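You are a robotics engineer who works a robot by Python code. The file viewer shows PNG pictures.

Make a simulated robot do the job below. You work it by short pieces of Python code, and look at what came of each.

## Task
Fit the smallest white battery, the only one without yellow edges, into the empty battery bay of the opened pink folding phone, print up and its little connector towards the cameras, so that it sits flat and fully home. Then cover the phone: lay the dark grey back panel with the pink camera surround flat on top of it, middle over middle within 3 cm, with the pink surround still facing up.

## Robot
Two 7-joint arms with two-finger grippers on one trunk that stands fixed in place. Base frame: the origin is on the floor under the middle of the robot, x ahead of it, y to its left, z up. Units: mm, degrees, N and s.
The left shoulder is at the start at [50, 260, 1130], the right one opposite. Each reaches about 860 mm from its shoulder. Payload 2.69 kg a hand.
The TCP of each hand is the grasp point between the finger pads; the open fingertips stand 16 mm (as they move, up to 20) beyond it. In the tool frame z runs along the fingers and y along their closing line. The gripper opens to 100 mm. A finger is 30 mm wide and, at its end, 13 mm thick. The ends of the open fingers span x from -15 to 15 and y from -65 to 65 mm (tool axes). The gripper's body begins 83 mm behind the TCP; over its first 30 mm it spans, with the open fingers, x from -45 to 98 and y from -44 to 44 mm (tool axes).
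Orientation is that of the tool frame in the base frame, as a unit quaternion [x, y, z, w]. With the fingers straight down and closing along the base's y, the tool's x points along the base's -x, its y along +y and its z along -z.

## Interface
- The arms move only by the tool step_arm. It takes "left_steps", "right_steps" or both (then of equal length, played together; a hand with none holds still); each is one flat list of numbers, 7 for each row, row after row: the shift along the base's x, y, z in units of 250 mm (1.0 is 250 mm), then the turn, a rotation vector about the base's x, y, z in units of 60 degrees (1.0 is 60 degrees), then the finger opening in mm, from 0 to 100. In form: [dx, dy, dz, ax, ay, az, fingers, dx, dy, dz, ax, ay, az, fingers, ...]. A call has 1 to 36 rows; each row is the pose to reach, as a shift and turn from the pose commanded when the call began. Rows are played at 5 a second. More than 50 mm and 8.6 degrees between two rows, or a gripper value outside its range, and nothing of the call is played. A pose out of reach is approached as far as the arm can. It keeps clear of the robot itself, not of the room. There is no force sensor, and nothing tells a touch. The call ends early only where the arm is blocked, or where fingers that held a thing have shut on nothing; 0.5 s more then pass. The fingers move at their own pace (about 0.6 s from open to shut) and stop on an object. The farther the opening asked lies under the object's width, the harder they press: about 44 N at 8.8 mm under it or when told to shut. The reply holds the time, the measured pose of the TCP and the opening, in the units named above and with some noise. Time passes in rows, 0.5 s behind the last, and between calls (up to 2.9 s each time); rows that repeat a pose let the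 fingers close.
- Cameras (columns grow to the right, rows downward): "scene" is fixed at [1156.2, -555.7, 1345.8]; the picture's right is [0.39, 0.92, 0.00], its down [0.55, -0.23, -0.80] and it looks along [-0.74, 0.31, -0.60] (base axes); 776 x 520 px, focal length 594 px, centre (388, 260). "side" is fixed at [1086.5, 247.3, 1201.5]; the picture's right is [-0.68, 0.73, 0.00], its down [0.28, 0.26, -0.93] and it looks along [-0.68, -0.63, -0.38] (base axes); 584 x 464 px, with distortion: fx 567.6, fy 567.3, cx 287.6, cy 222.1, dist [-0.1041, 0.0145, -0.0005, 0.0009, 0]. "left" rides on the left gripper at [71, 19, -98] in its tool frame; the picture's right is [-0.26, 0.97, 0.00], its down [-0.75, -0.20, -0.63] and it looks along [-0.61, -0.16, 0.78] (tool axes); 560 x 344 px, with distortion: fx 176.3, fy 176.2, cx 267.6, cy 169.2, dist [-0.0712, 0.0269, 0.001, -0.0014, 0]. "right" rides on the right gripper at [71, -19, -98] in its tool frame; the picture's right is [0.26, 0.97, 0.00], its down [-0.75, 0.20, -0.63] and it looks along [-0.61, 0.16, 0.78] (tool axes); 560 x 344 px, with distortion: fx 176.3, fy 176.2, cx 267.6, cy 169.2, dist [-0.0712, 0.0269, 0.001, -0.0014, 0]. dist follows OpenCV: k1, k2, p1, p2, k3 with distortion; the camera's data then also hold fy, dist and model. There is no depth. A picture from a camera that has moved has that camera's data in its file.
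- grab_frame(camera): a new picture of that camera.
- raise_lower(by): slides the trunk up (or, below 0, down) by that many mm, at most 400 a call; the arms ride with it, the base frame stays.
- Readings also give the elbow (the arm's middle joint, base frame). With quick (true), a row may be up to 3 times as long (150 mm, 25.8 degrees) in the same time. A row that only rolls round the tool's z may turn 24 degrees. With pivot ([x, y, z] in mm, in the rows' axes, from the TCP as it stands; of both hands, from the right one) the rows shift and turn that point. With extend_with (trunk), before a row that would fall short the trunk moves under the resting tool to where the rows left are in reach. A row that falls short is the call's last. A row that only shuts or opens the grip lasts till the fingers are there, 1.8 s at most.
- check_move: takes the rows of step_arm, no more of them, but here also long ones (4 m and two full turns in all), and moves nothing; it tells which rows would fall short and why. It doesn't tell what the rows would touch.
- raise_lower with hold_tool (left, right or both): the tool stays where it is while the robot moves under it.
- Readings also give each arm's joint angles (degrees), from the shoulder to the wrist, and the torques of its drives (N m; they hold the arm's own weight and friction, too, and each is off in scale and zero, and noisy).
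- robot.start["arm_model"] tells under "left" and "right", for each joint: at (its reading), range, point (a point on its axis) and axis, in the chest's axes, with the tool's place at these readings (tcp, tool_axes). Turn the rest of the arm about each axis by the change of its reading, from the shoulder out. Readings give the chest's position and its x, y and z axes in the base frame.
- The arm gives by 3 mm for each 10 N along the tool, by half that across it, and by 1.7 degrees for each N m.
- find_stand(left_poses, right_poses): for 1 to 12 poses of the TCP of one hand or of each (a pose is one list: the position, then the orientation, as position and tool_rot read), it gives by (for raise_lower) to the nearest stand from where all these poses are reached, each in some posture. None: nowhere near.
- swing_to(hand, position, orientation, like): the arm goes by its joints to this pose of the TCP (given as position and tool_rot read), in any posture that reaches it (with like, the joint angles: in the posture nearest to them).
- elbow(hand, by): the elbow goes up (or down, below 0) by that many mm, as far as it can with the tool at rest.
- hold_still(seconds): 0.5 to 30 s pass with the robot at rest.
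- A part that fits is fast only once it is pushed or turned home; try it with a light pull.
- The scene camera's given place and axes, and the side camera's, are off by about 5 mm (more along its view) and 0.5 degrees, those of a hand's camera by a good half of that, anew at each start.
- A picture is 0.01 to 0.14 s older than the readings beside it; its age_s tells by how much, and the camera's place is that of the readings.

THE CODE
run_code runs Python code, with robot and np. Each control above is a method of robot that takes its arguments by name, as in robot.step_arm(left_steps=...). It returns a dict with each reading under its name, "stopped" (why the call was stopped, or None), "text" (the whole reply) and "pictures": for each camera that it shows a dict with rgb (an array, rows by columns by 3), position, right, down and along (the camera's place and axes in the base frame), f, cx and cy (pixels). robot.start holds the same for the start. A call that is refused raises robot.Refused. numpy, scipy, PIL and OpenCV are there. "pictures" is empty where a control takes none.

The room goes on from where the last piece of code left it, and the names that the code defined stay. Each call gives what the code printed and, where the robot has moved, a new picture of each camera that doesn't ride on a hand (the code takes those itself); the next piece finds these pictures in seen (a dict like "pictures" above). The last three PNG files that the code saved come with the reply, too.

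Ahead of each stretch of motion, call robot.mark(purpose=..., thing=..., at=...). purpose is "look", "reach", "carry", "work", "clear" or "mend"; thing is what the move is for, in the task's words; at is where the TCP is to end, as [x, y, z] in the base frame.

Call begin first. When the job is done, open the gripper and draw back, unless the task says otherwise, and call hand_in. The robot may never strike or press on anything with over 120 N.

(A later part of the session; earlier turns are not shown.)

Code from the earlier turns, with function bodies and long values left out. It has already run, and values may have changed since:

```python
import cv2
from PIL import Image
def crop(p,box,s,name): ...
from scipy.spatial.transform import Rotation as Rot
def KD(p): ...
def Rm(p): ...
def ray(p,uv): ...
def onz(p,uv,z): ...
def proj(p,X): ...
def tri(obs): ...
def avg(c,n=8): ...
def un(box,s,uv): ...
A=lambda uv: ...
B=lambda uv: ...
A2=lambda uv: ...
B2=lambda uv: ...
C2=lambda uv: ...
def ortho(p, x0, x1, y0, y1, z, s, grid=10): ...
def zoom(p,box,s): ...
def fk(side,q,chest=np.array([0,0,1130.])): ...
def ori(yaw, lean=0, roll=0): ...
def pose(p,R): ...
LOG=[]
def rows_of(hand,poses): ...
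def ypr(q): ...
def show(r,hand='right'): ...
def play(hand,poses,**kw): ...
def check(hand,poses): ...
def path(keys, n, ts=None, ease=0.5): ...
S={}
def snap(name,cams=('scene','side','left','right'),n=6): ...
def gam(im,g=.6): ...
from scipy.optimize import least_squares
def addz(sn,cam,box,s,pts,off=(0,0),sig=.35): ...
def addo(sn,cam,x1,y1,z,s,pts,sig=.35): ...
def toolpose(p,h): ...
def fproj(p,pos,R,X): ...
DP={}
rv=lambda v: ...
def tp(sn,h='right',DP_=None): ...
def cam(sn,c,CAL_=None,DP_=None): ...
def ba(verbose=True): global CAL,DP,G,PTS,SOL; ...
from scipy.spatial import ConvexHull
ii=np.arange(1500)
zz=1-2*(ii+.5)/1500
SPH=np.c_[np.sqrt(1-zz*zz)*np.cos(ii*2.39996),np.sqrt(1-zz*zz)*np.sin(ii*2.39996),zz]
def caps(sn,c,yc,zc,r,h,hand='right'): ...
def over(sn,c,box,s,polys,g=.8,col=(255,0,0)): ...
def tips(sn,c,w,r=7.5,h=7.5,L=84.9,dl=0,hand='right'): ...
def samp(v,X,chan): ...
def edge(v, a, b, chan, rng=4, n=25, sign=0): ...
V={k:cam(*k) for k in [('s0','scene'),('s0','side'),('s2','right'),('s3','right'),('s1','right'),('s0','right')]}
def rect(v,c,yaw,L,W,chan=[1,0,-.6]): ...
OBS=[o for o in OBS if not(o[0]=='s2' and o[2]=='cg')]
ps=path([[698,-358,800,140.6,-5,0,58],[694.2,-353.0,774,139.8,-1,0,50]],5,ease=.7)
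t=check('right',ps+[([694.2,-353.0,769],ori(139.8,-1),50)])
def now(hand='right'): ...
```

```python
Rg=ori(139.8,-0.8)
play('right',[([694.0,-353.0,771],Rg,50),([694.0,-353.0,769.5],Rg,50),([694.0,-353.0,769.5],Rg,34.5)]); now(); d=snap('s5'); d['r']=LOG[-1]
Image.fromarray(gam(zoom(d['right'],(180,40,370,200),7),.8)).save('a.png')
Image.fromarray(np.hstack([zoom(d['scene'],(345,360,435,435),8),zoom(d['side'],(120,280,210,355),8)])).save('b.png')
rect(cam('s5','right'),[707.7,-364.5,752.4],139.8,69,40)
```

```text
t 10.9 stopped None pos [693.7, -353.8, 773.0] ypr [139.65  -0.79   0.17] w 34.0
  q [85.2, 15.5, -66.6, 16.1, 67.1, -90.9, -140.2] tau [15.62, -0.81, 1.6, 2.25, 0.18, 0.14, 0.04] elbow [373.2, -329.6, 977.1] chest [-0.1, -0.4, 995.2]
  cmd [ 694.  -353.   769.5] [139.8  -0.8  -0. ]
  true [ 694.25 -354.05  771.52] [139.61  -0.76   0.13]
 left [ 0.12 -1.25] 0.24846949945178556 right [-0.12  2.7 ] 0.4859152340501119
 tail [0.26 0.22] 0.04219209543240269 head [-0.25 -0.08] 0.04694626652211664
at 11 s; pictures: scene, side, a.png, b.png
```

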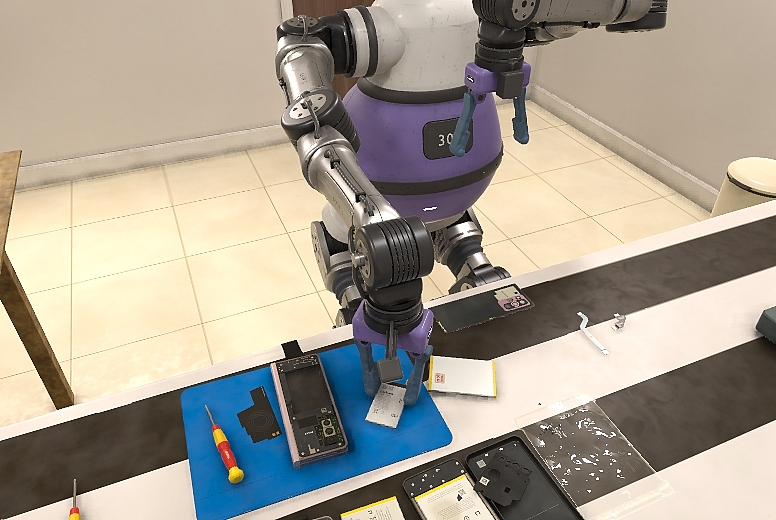

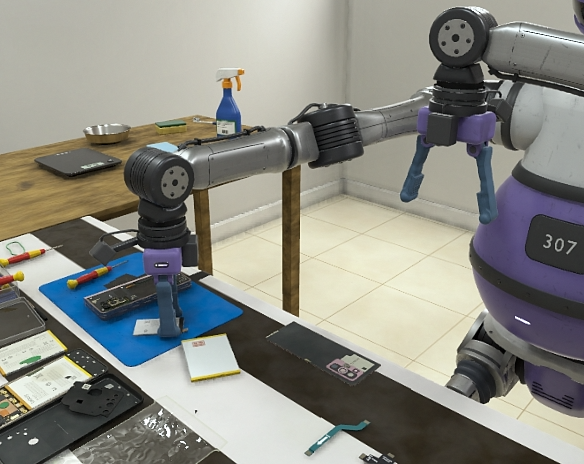

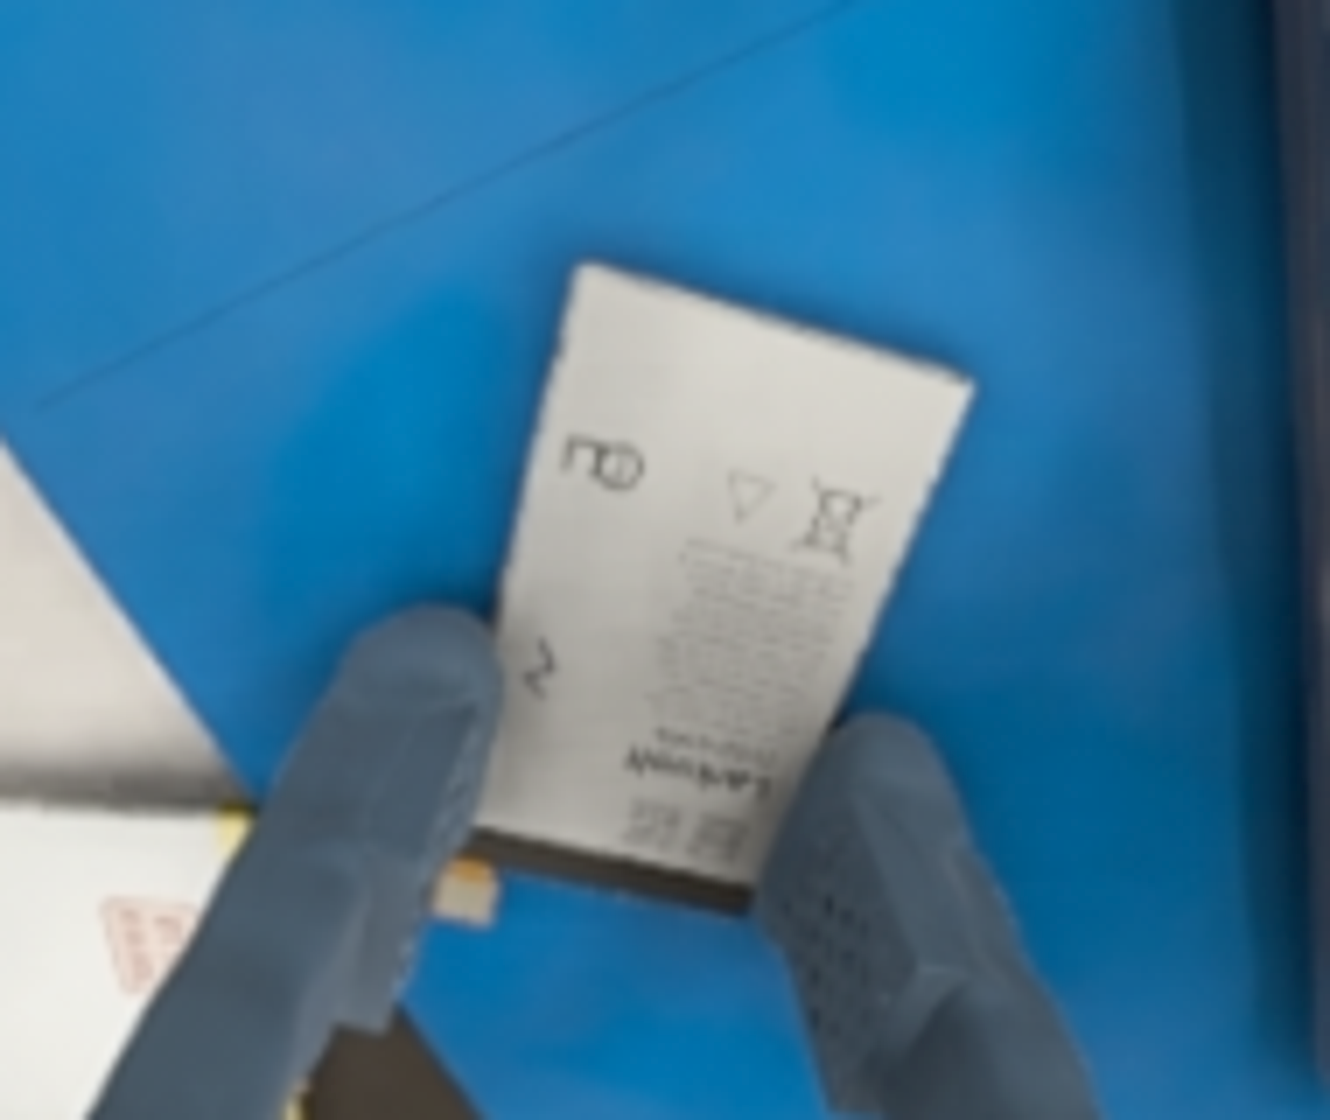

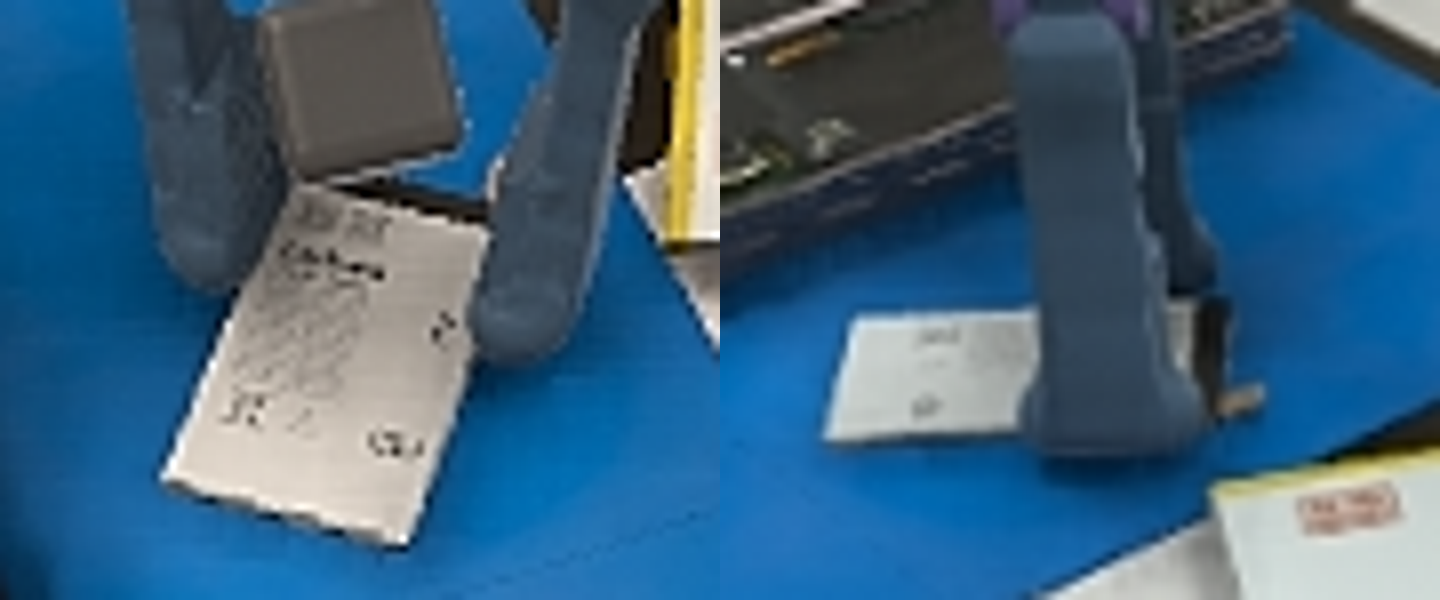

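```python
from scipy.ndimage import map_coordinates
def rays(v,uv):
    K,D=KD(v); n=cv2.undistortPointsIter(np.array(uv,float).reshape(-1,1,2),K,D,None,None,(3,100,1e-9))[:,0]
    d=np.c_[n,np.ones(len(n))]@v['R']; return d/np.linalg.norm(d,axis=1)[:,None]
def capd(o,d,yc,zc,h):
    xs=np.linspace(-h,h,61);C=np.c_[xs,np.full(61,yc),np.full(61,zc)]-o
    t=d@C.T; vec=t[:,:,None]*d[:,None,:]-C[None]; dist=np.linalg.norm(vec,axis=2); i=dist.argmin(1); j=np.arange(len(d))
    return dist[j,i],vec[j,i]/dist[j,i][:,None]
def silpts(sn,c,yc,zc,r,h,hand='right',minz=-.1):
    v=cam(sn,c);t,R=tp(sn,hand);uv=caps(sn,c,yc,zc,r,h,hand);uv=np.vstack([uv,uv[:1]])
    s=np.r_[0,np.cumsum(np.linalg.norm(np.diff(uv,axis=0),axis=1))];q=np.arange(0,s[-1],1.)
    uv=np.c_[np.interp(q,s,uv[:,0]),np.interp(q,s,uv[:,1])];tg=np.roll(uv,-1,0)-np.roll(uv,1,0);n=np.c_[tg[:,1],-tg[:,0]];n/=np.linalg.norm(n,axis=1)[:,None]
    o=R.T@(v['position']-t);_,nv=capd(o,rays(v,uv)@R,yc,zc,h);k=nv[:,2]>minz;uv=uv[k];n=n[k]
    of=np.arange(-2,2.01,.05);Q=uv[:,None]+of[None,:,None]*n[:,None]
    g=sum(np.gradient(map_coordinates(v['rgb'][...,i].astype(float),[Q[...,1],Q[...,0]],order=3),axis=1)**2 for i in range(3))
    i=g.argmax(1);ok=(i>2)&(i<len(of)-3);e=Q[np.arange(len(i)),i][ok]
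    return o,rays(v,e)@R
for grp,w in [([('s0','right'),('s1','right'),('s0','scene'),('s1','scene'),('s0','side'),('s1','side')],100),([('s2',c) for c in['right','scene','side']],80),([('s3',c) for c in['right','scene','side']],58),([('s4',c) for c in['right','scene','side']],50),([('s5',c) for c in['right','scene','side']],34.5)]:
    yc=w/2+8;x=np.array([yc,G[2]+np.sqrt(86.4**2-(yc-32)**2),8.2,8,0])
    for it in range(3):
        D=[(s,)+silpts(sn,c,s*x[0]+x[4],*x[1:4]) for sn,c in grp for s in(1,-1)]
        f=least_squares(lambda x:np.concatenate([capd(o,d,s*x[0]+x[4],x[1],x[3])[0]-x[2] for s,o,d in D]),x,loss='cauchy',f_scale=.3);x=f.x
    print(w,x,'gap',2*(x[0]-x[2]),'tip',x[1]+x[2],'L',np.hypot(x[0]-32,x[1]-G[2]),np.median(abs(f.fun)))
# camera pose against the phone and battery
def align(v,ref,regions):
    # photometric pose fit of view v to a reference view, on planar regions (Nx3 point sets)
    def gray(p): return cv2.GaussianBlur(p['rgb'].astype(np.float32).mean(2),(0,0),.9)
    gi,gr=gray(v),gray(ref)
    def sm(g,uv): return map_coordinates(g,[uv[:,1],uv[:,0]],order=1,mode='nearest')
    RR=[]
    for X in regions:
        a=fproj(v,v['position'],v['R'],X);b=fproj(ref,ref['position'],ref['R'],X)
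        k=np.all((a>4)&(a<np.array(gi.shape[::-1])-5)&(b>2)&(b<np.array(gr.shape[::-1])-3),1)
        if k.sum()>50: t=sm(gr,b[k]);RR.append((X[k],(t-t.mean())/t.std()))
    def res(x):
        out=[]
        for X,t in RR:
            a=sm(gi,fproj(v,v['position']+x[:3],v['R']@rv(x[3:]).T,X));out.append((a-a.mean())/a.std()-t)
        return np.concatenate(out+[x[3:]/.1])
    f=least_squares(res,np.zeros(6)+1e-3,diff_step=None,loss='soft_l1',f_scale=.4,jac=lambda x:np.stack([(res(x+e)-res(x-e))/.04 for e in np.eye(6)*.02],1))
    return f.x,np.sqrt(np.mean(f.fun**2))
def patch(c,yaw,l0,l1,w0,w1,st=.7):
    u=np.array([np.cos(np.radians(yaw)),np.sin(np.radians(yaw)),0]);w=np.cross([0,0,1],u)
    a,b=np.meshgrid(np.arange(l0,l1,st),np.arange(w0,w1,st));return np.array(c)+a.reshape(-1,1)*u+b.reshape(-1,1)*w
PH=[patch(PTS[k],0,-3,3,-3,3,.5) for k in 'ABCDE']+[patch(PTS[k],0,-6,6,-6,6) for k in['l1','l2','sock']]
BT=[patch([707.7,-364.5,752.4],139.8,-25,32,-14,14)]
for sn in ['s4','s5']:
    e,rms=align(cam(sn,'right'),cam('s3','right'),PH+BT);v=cam(sn,'right');t,R=tp(sn)
    print(sn,e,rms,'tcp',v['position']+e[:3]+rv(e[3:])@(t-v['position']))
```

```text
100 [57.74 11.33  7.77  7.93  0.09] gap 99.94479841521546 tip 19.097932950658105 L 87.65397155940718 0.14420025826563876
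80 [47.3  13.66  7.82  8.17 -0.07] gap 78.94497825292551 tip 21.489689964441443 L 87.47196687517855 0.27151079400594824
58 [37.5  14.34  8.12  7.84  0.13] gap 58.773157701522805 tip 22.45729794114319 L 86.9745512674263 0.22018966836956944
50 [32.99 14.09  8.51  7.86 -0.33] gap 48.963625831565416 tip 22.594089833854873 L 86.55181940041079 0.2541787317739512
34.5 [25.23 12.51  8.42  8.49 -0.5 ] gap 33.634221867080285 tip 20.922869159054315 L 85.23586195411505 0.28971622557376087
s4 [0.68 0.67 0.29 0.02 0.01 0.05] 0.19955150387279383 tcp [ 694.92 -353.74  773.42]
s5 [ 0.66 -0.2   1.18 -0.03 -0.01 -0.17] 0.3263381945725386 tcp [ 695.   -354.08  772.68]
at 11 s; pictures: none, as the robot has not moved
```

```python
def vprof(v,a,b,z0,z1,n=120):
    a=np.array(a,float);b=np.array(b,float);s=np.linspace(0,1,n);zs=np.arange(z0,z1,.1)
    X=np.zeros((n,len(zs),3));X[...,:2]=(a+s[:,None]*(b-a))[:,None];X[...,2]=zs
    uv=fproj(v,v['position'],v['R'],X.reshape(-1,3))
    return zs,v['rgb'][uv[:,1].round().astype(int),uv[:,0].round().astype(int)].reshape(n,len(zs),3).mean(0)
def plot(zs,Y,title):
    im=np.full((300,640,3),255,np.uint8);sx=620/(zs[-1]-zs[0])
    for z in range(int(np.ceil(zs[0])),int(zs[-1])+1):
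        x=int(10+(z-zs[0])*sx);cv2.line(im,(x,20),(x,280),(215,215,215));cv2.putText(im,str(z),(x-12,295),0,.35,(0,0,0))
    for i,c in enumerate([(255,0,0),(0,160,0),(0,0,255)]): cv2.polylines(im,[np.c_[10+(zs-zs[0])*sx,280-Y[:,i]].astype(np.int32)],False,c,1,cv2.LINE_AA)
    cv2.putText(im,title,(10,14),0,.5,(0,0,0));return im
u=np.array([np.cos(np.radians(139.8)),np.sin(np.radians(139.8))]);w=np.array([-u[1],u[0]]);c=np.array([707.7,-364.5])
ims=[plot(*vprof(cam('s0','side'),c-20*w-30*u,c-20*w+25*u,743,758),'battery side, side cam'),
plot(*vprof(cam('s0','side'),c+20*w-28*u,c+20*w+25*u,743,758),'battery far edge, side cam'),
plot(*vprof(cam('s0','scene'),c-16*w-34.5*u,c+16*w-34.5*u,743,758),'battery tail, scene'),
plot(*vprof(cam('s5','right'),c-16*w-34.5*u,c+16*w-34.5*u,738,763),'battery tail, hand'),
plot(*vprof(cam('s0','side'),[735,-310.1],[770,-311.4],741,756),'mat edge, side'),
plot(*vprof(cam('s0','side'),[600,-305.3],[640,-306.7],741,756),'mat edge on dark, side'),
plot(*vprof(cam('s2','right'),c+20*w+8*u,c+20*w+27*u,743,758),'battery side, hand s2'),
plot(*vprof(cam('s1','right'),c+20*w-28*u,c+20*w+27*u,740,762),'battery side, hand s1')]
Image.fromarray(np.vstack([np.hstack(ims[i:i+2]) for i in range(0,8,2)])).save('a.png')
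Image.fromarray(np.hstack([gam(ortho(cam(sn,c_),610,710,-550,-490,749.5,7)) for sn,c_ in [('s2','right'),('s3','right'),('s0','scene')]])).save('b.png')
Image.fromarray(np.vstack([zoom(S[k]['side'],(135,312,200,350),18) for k in['s4','s5']])).save('c.png')
```

```text
at 11 s; pictures: a.png, b.png, c.png
```

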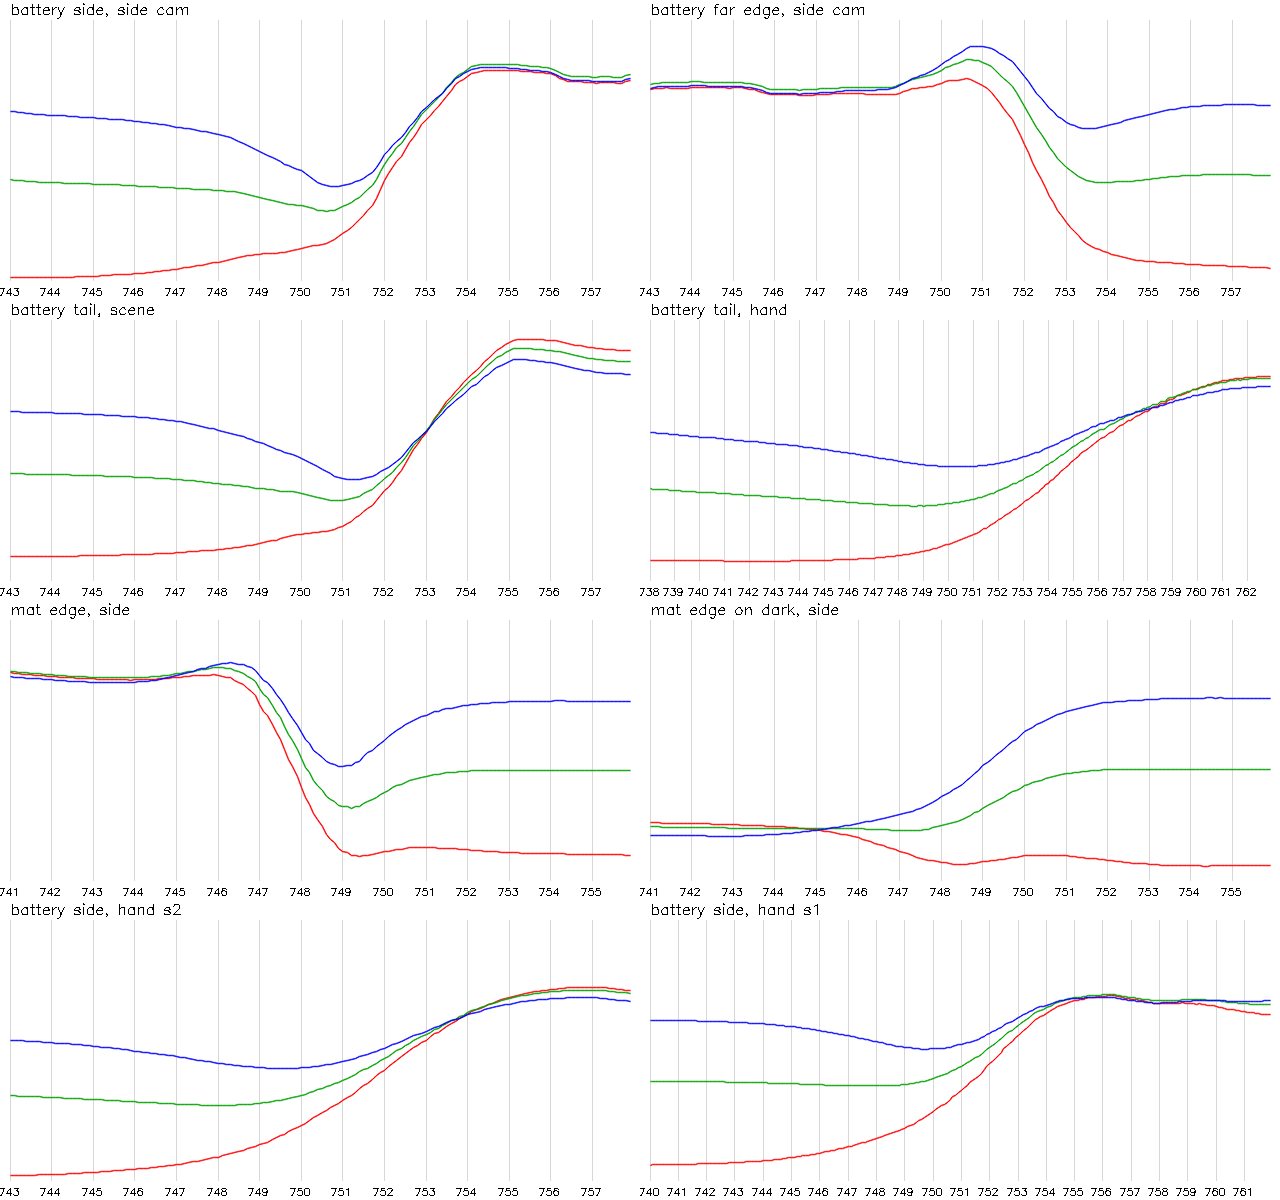

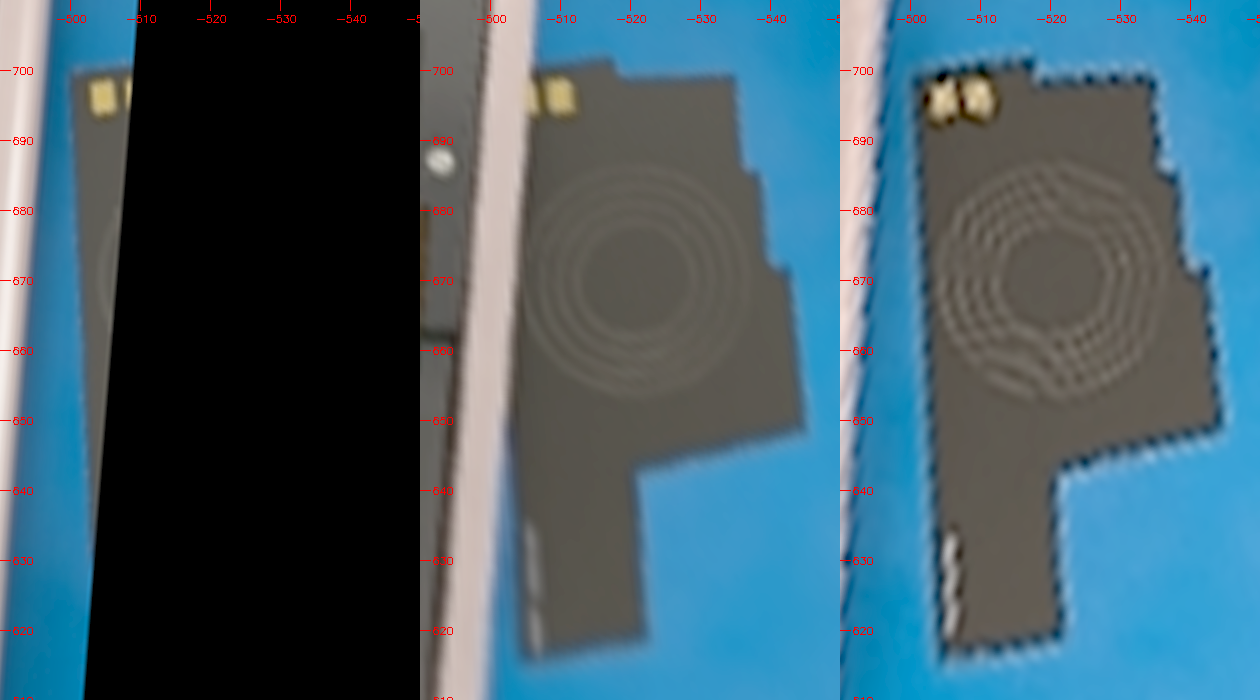

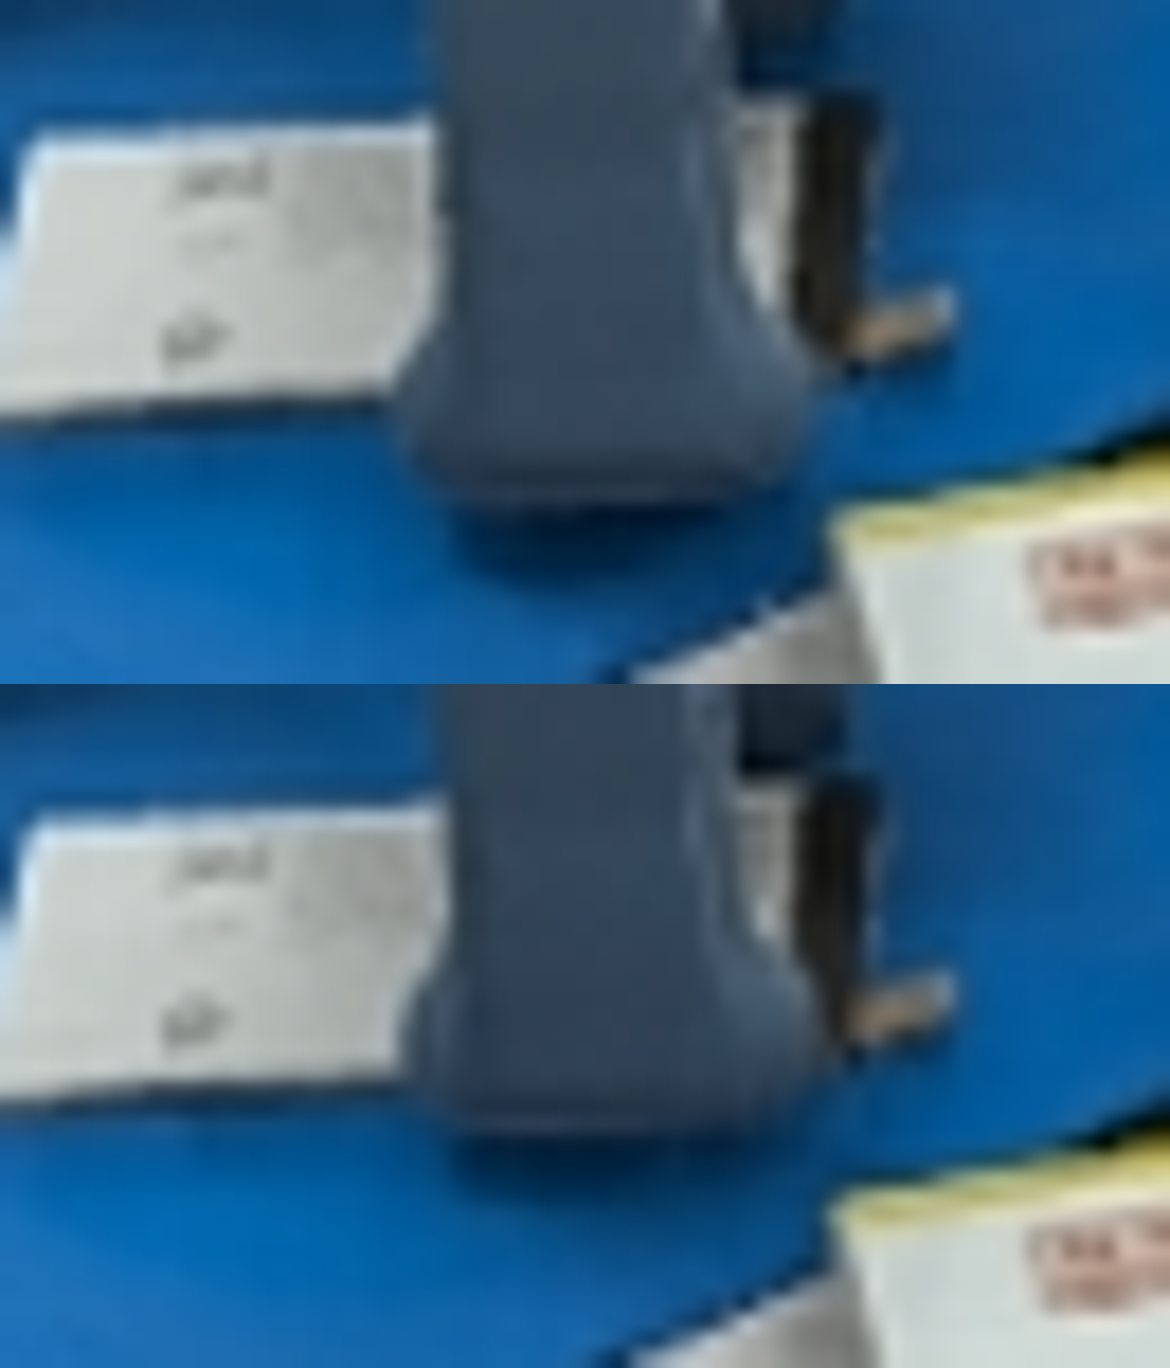

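```python
def truepose(sn,regs=None,store=True):
    DP.pop((sn,'right'),None)
    v=cam(sn,'right');e,rms=align(v,cam('s3','right'),PH if regs is None else regs);t,R=tp(sn)
    t2=v['position']+e[:3]+rv(e[3:])@(t-v['position'])
    if store: DP[(sn,'right')]=np.r_[t2-t,e[3:]]
    print('  by picture',t2,e,round(rms,2)); return t2
play('right',[([694.0,-353.0,769.5],Rg,31)]); now(); d=snap('s6'); d['r']=LOG[-1]
truepose('s5',PH+BT);truepose('s6',PH+BT)
Image.fromarray(np.hstack([gam(zoom(S[k]['right'],(215,70,335,200),6),.8) for k in['s5','s6']])).save('a.png')
Image.fromarray(np.vstack([zoom(S[k]['side'],(135,312,200,350),14) for k in['s5','s6']])).save('b.png')
```

```text
t 11.5 stopped None pos [693.6, -353.2, 773.0] ypr [139.65  -0.9    0.21] w 31.2
  q [85.1, 16.0, -66.6, 17.2, 67.1, -91.1, -139.7] tau [14.91, -0.17, 1.62, 1.34, 0.1, 0.09, -0.03] elbow [371.7, -332.2, 974.0] chest [-0.2, -0.3, 995.2]
  cmd [ 694.  -353.   769.5] [139.8  -0.8  -0. ]
  true [ 693.18 -353.92  773.17] [139.47  -0.88   0.14]
  by picture [ 695.   -354.08  772.68] [ 0.66 -0.2   1.18 -0.03 -0.01 -0.17] 0.33
  by picture [ 695.18 -353.85  773.73] [ 1.89 -0.01  0.61 -0.04 -0.03 -0.12] 0.38
at 12 s; pictures: scene, side, a.png, b.png
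```

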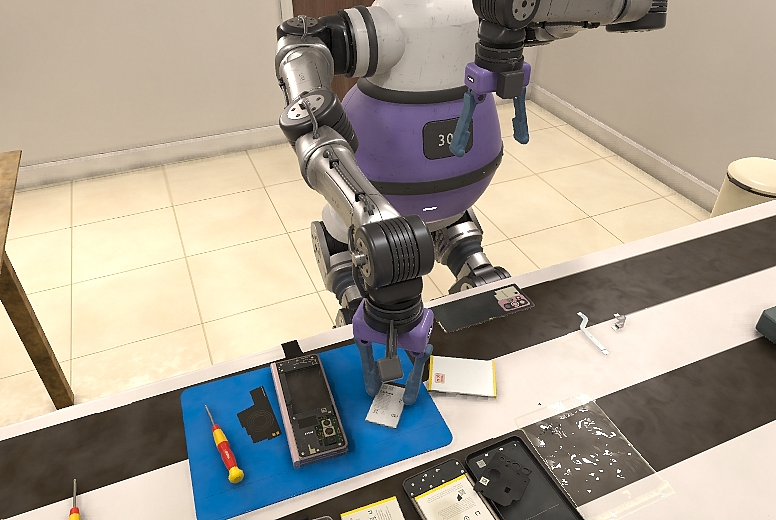

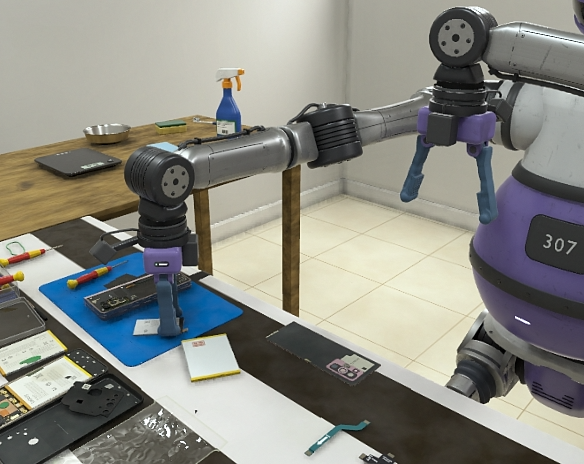

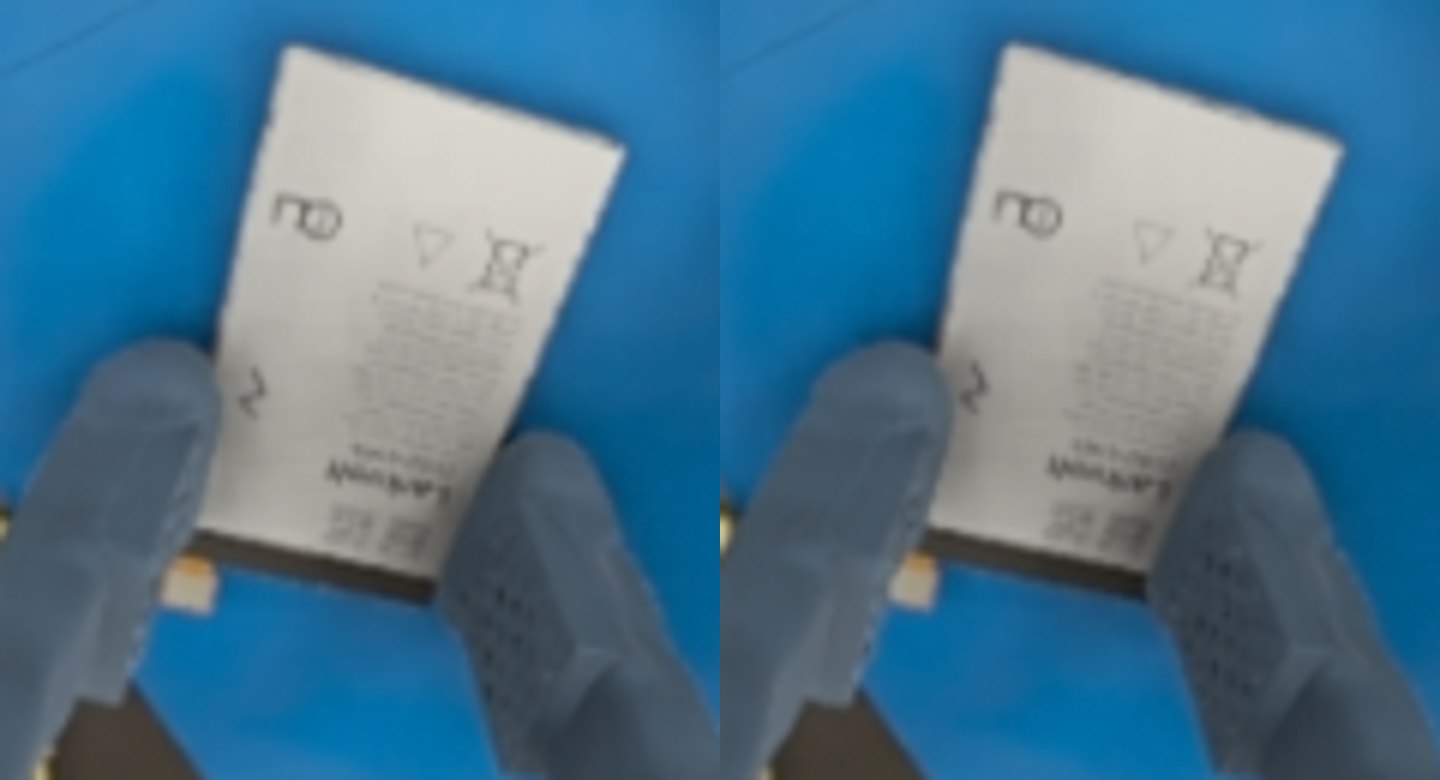

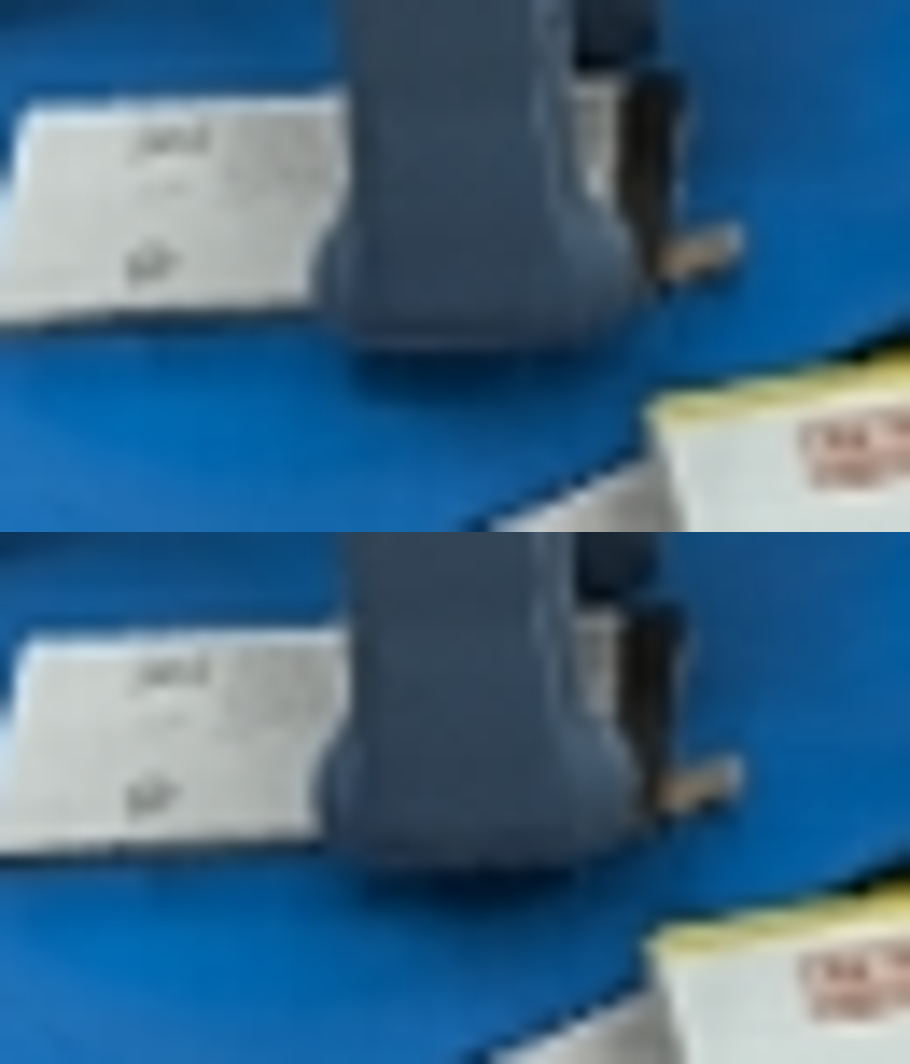

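```python
def hprof(v,x0,x1,y0,y1,z):
    xs=np.arange(x0,x1,.1);ys=np.linspace(y0,y1,100)
    X=np.stack(list(np.meshgrid(xs,ys))+[np.full((100,len(xs)),z)],-1)
    return xs,np.stack([samp(v,X,np.eye(3)[i]).mean(0) for i in range(3)],1)
ims=[plot(*hprof(cam(*k),538,562,y0,y1,747.2),str(k)+str(y0)) for k,y0,y1 in [(('s0','scene'),-400,-340),(('s0','side'),-400,-330),(('s2','right'),-420,-350),(('s1','left'),-200,-100),(('s0','left'),-200,-100),(('s1','right'),-400,-330),(('s0','scene'),-320,-290),(('s0','scene'),-130,-80)]]
Image.fromarray(np.vstack([np.hstack(ims[i:i+2]) for i in range(0,8,2)])).save('a.png')
Image.fromarray(np.hstack([gam(zoom(S['s1']['left'],(105,150,165,220),8)),gam(zoom(S['s1']['right'],(195,165,255,235),8)),gam(zoom(S['s2']['right'],(320,35,380,105),8))])).save('b.png')
Image.fromarray(np.hstack([gam(ortho(cam(sn,c_),605,705,-495,-420,764.1,7),.5) for sn,c_ in [('s2','right'),('s4','right'),('s0','scene')]])).save('c.png')
```

```text
at 12 s; pictures: a.png, b.png, c.png
```

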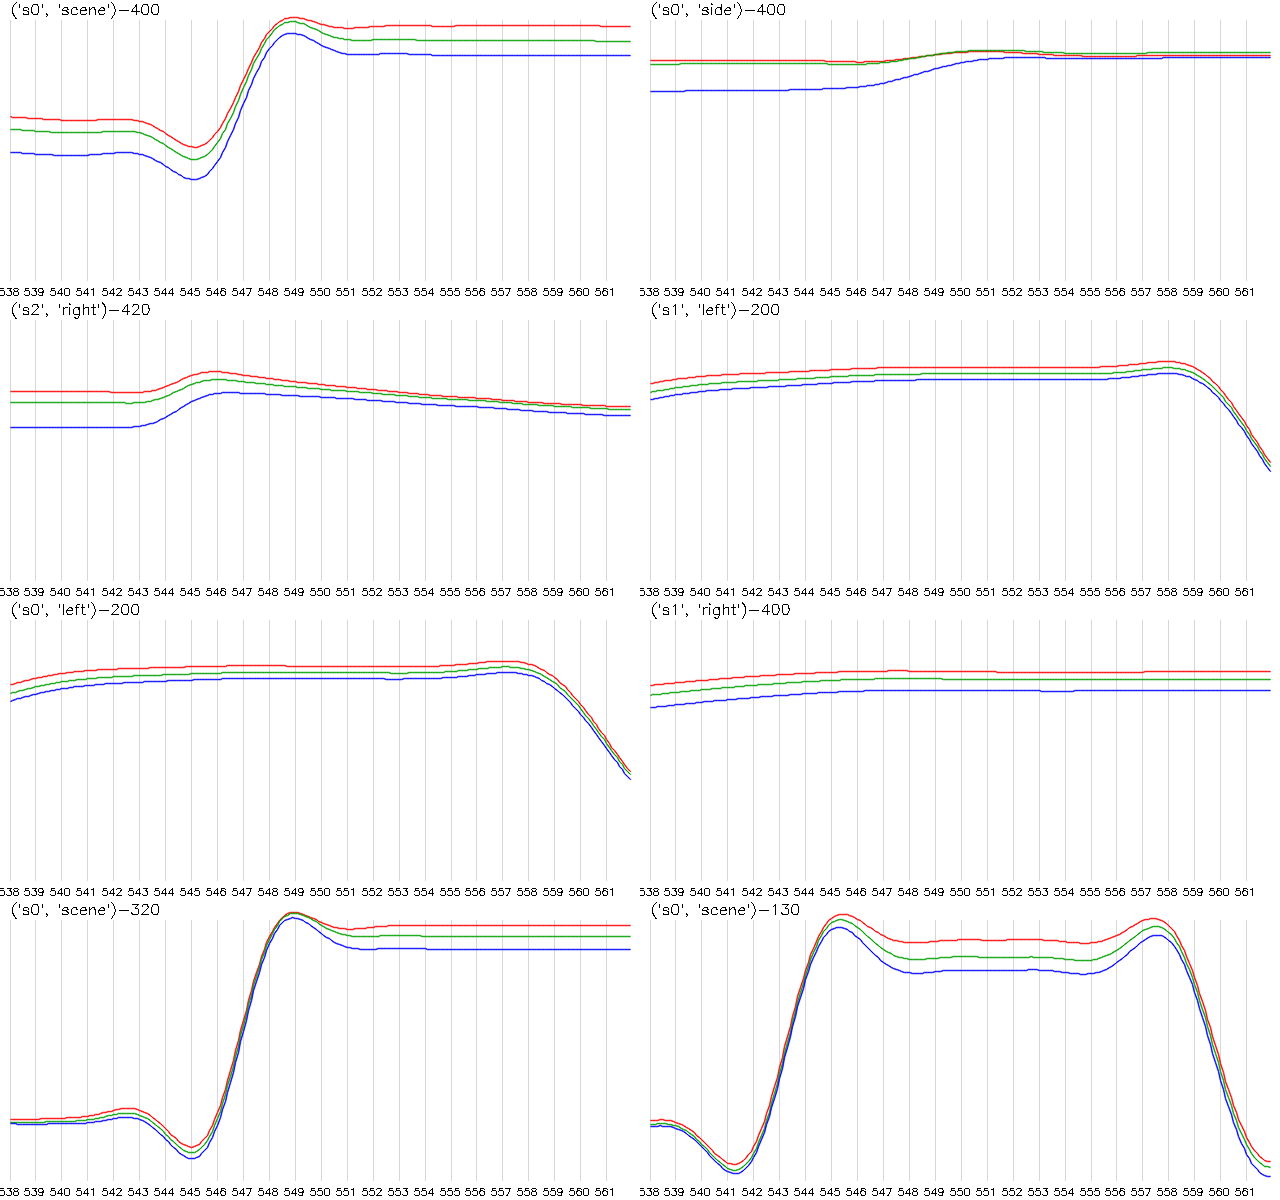

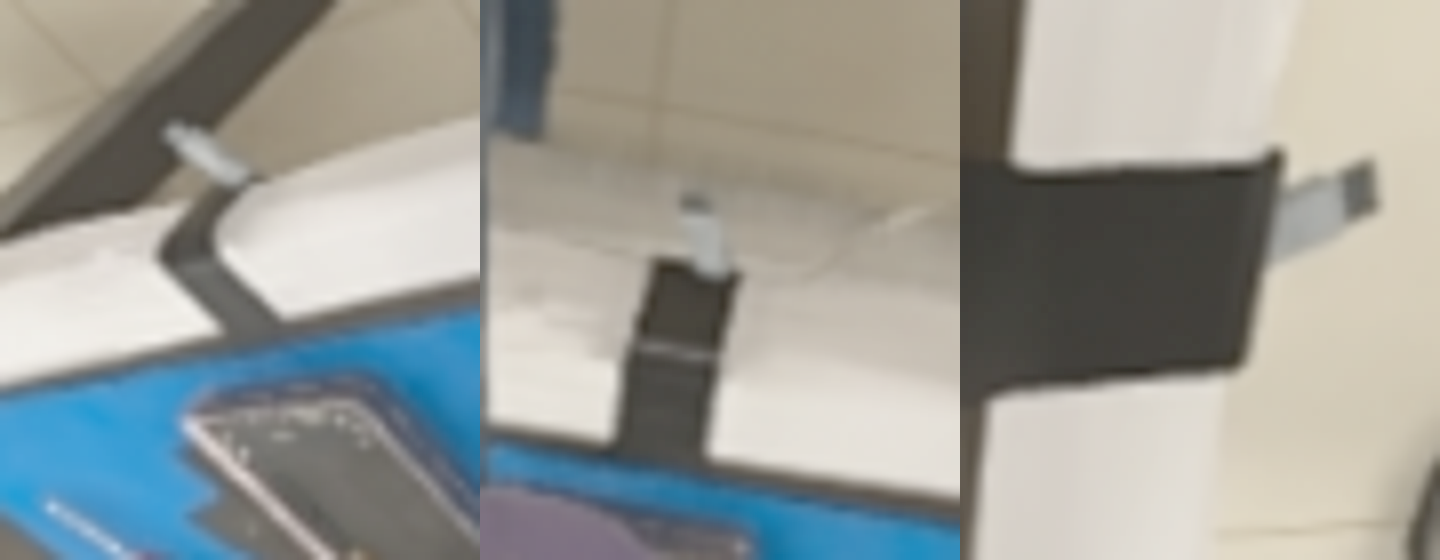

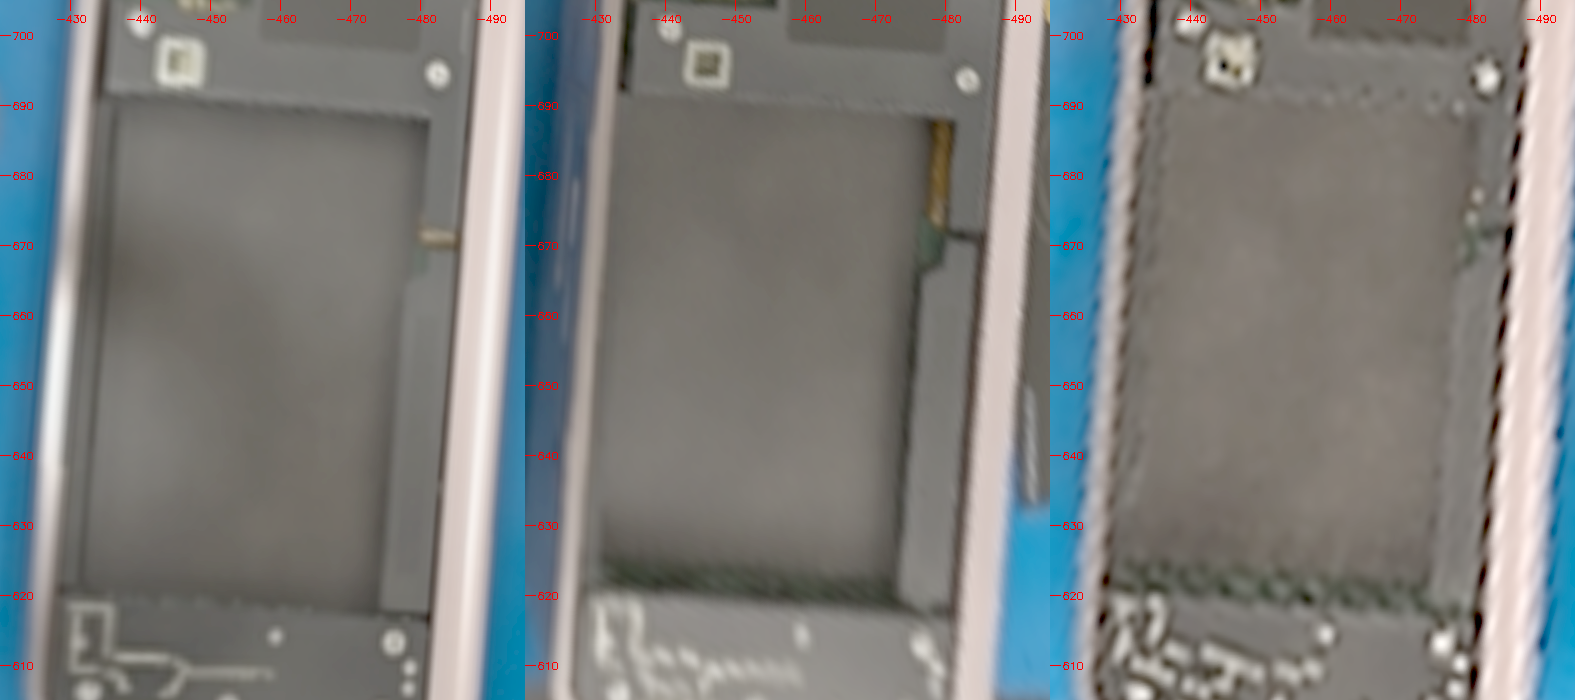

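```python
robot.mark(purpose='work',thing='smallest white battery',at=[545,-353,772])
ps=path([[694,-353,769.5,139.8,-.8,0,31],[644,-353,770,158,0,0,31]],6,ease=.5)
ps2=path([[644,-353,770,158,0,0,31],[543,-353,768,180,0,0,31]],8,ease=.5)
t=check('right',ps+ps2+[([525,-353,764],ori(180),40)]); print(t)
if 'every row' in t:
    play('right',ps); now(); d=snap('s7'); d['r']=LOG[-1]
    Image.fromarray(zoom(d['right'],(0,0,560,344),2.5)).save('a.png')
```

```text
every row is in reach
t 13.0 stopped None pos [646.7, -353.1, 773.4] ypr [158.1   -0.83   0.51] w 31.2
  q [79.2, 33.3, -68.7, 52.3, 73.4, -95.4, -141.4] tau [12.66, 0.88, 3.34, 1.23, 0.33, -0.8, -0.11] elbow [332.3, -426.9, 948.8] chest [-0.0, -0.5, 995.6]
  cmd [ 644. -353.  770.] [158.  -0.  -0.]
  true [ 646.84 -353.22  774.03] [157.8   -0.79   0.62]
at 13 s; pictures: scene, side, a.png
```

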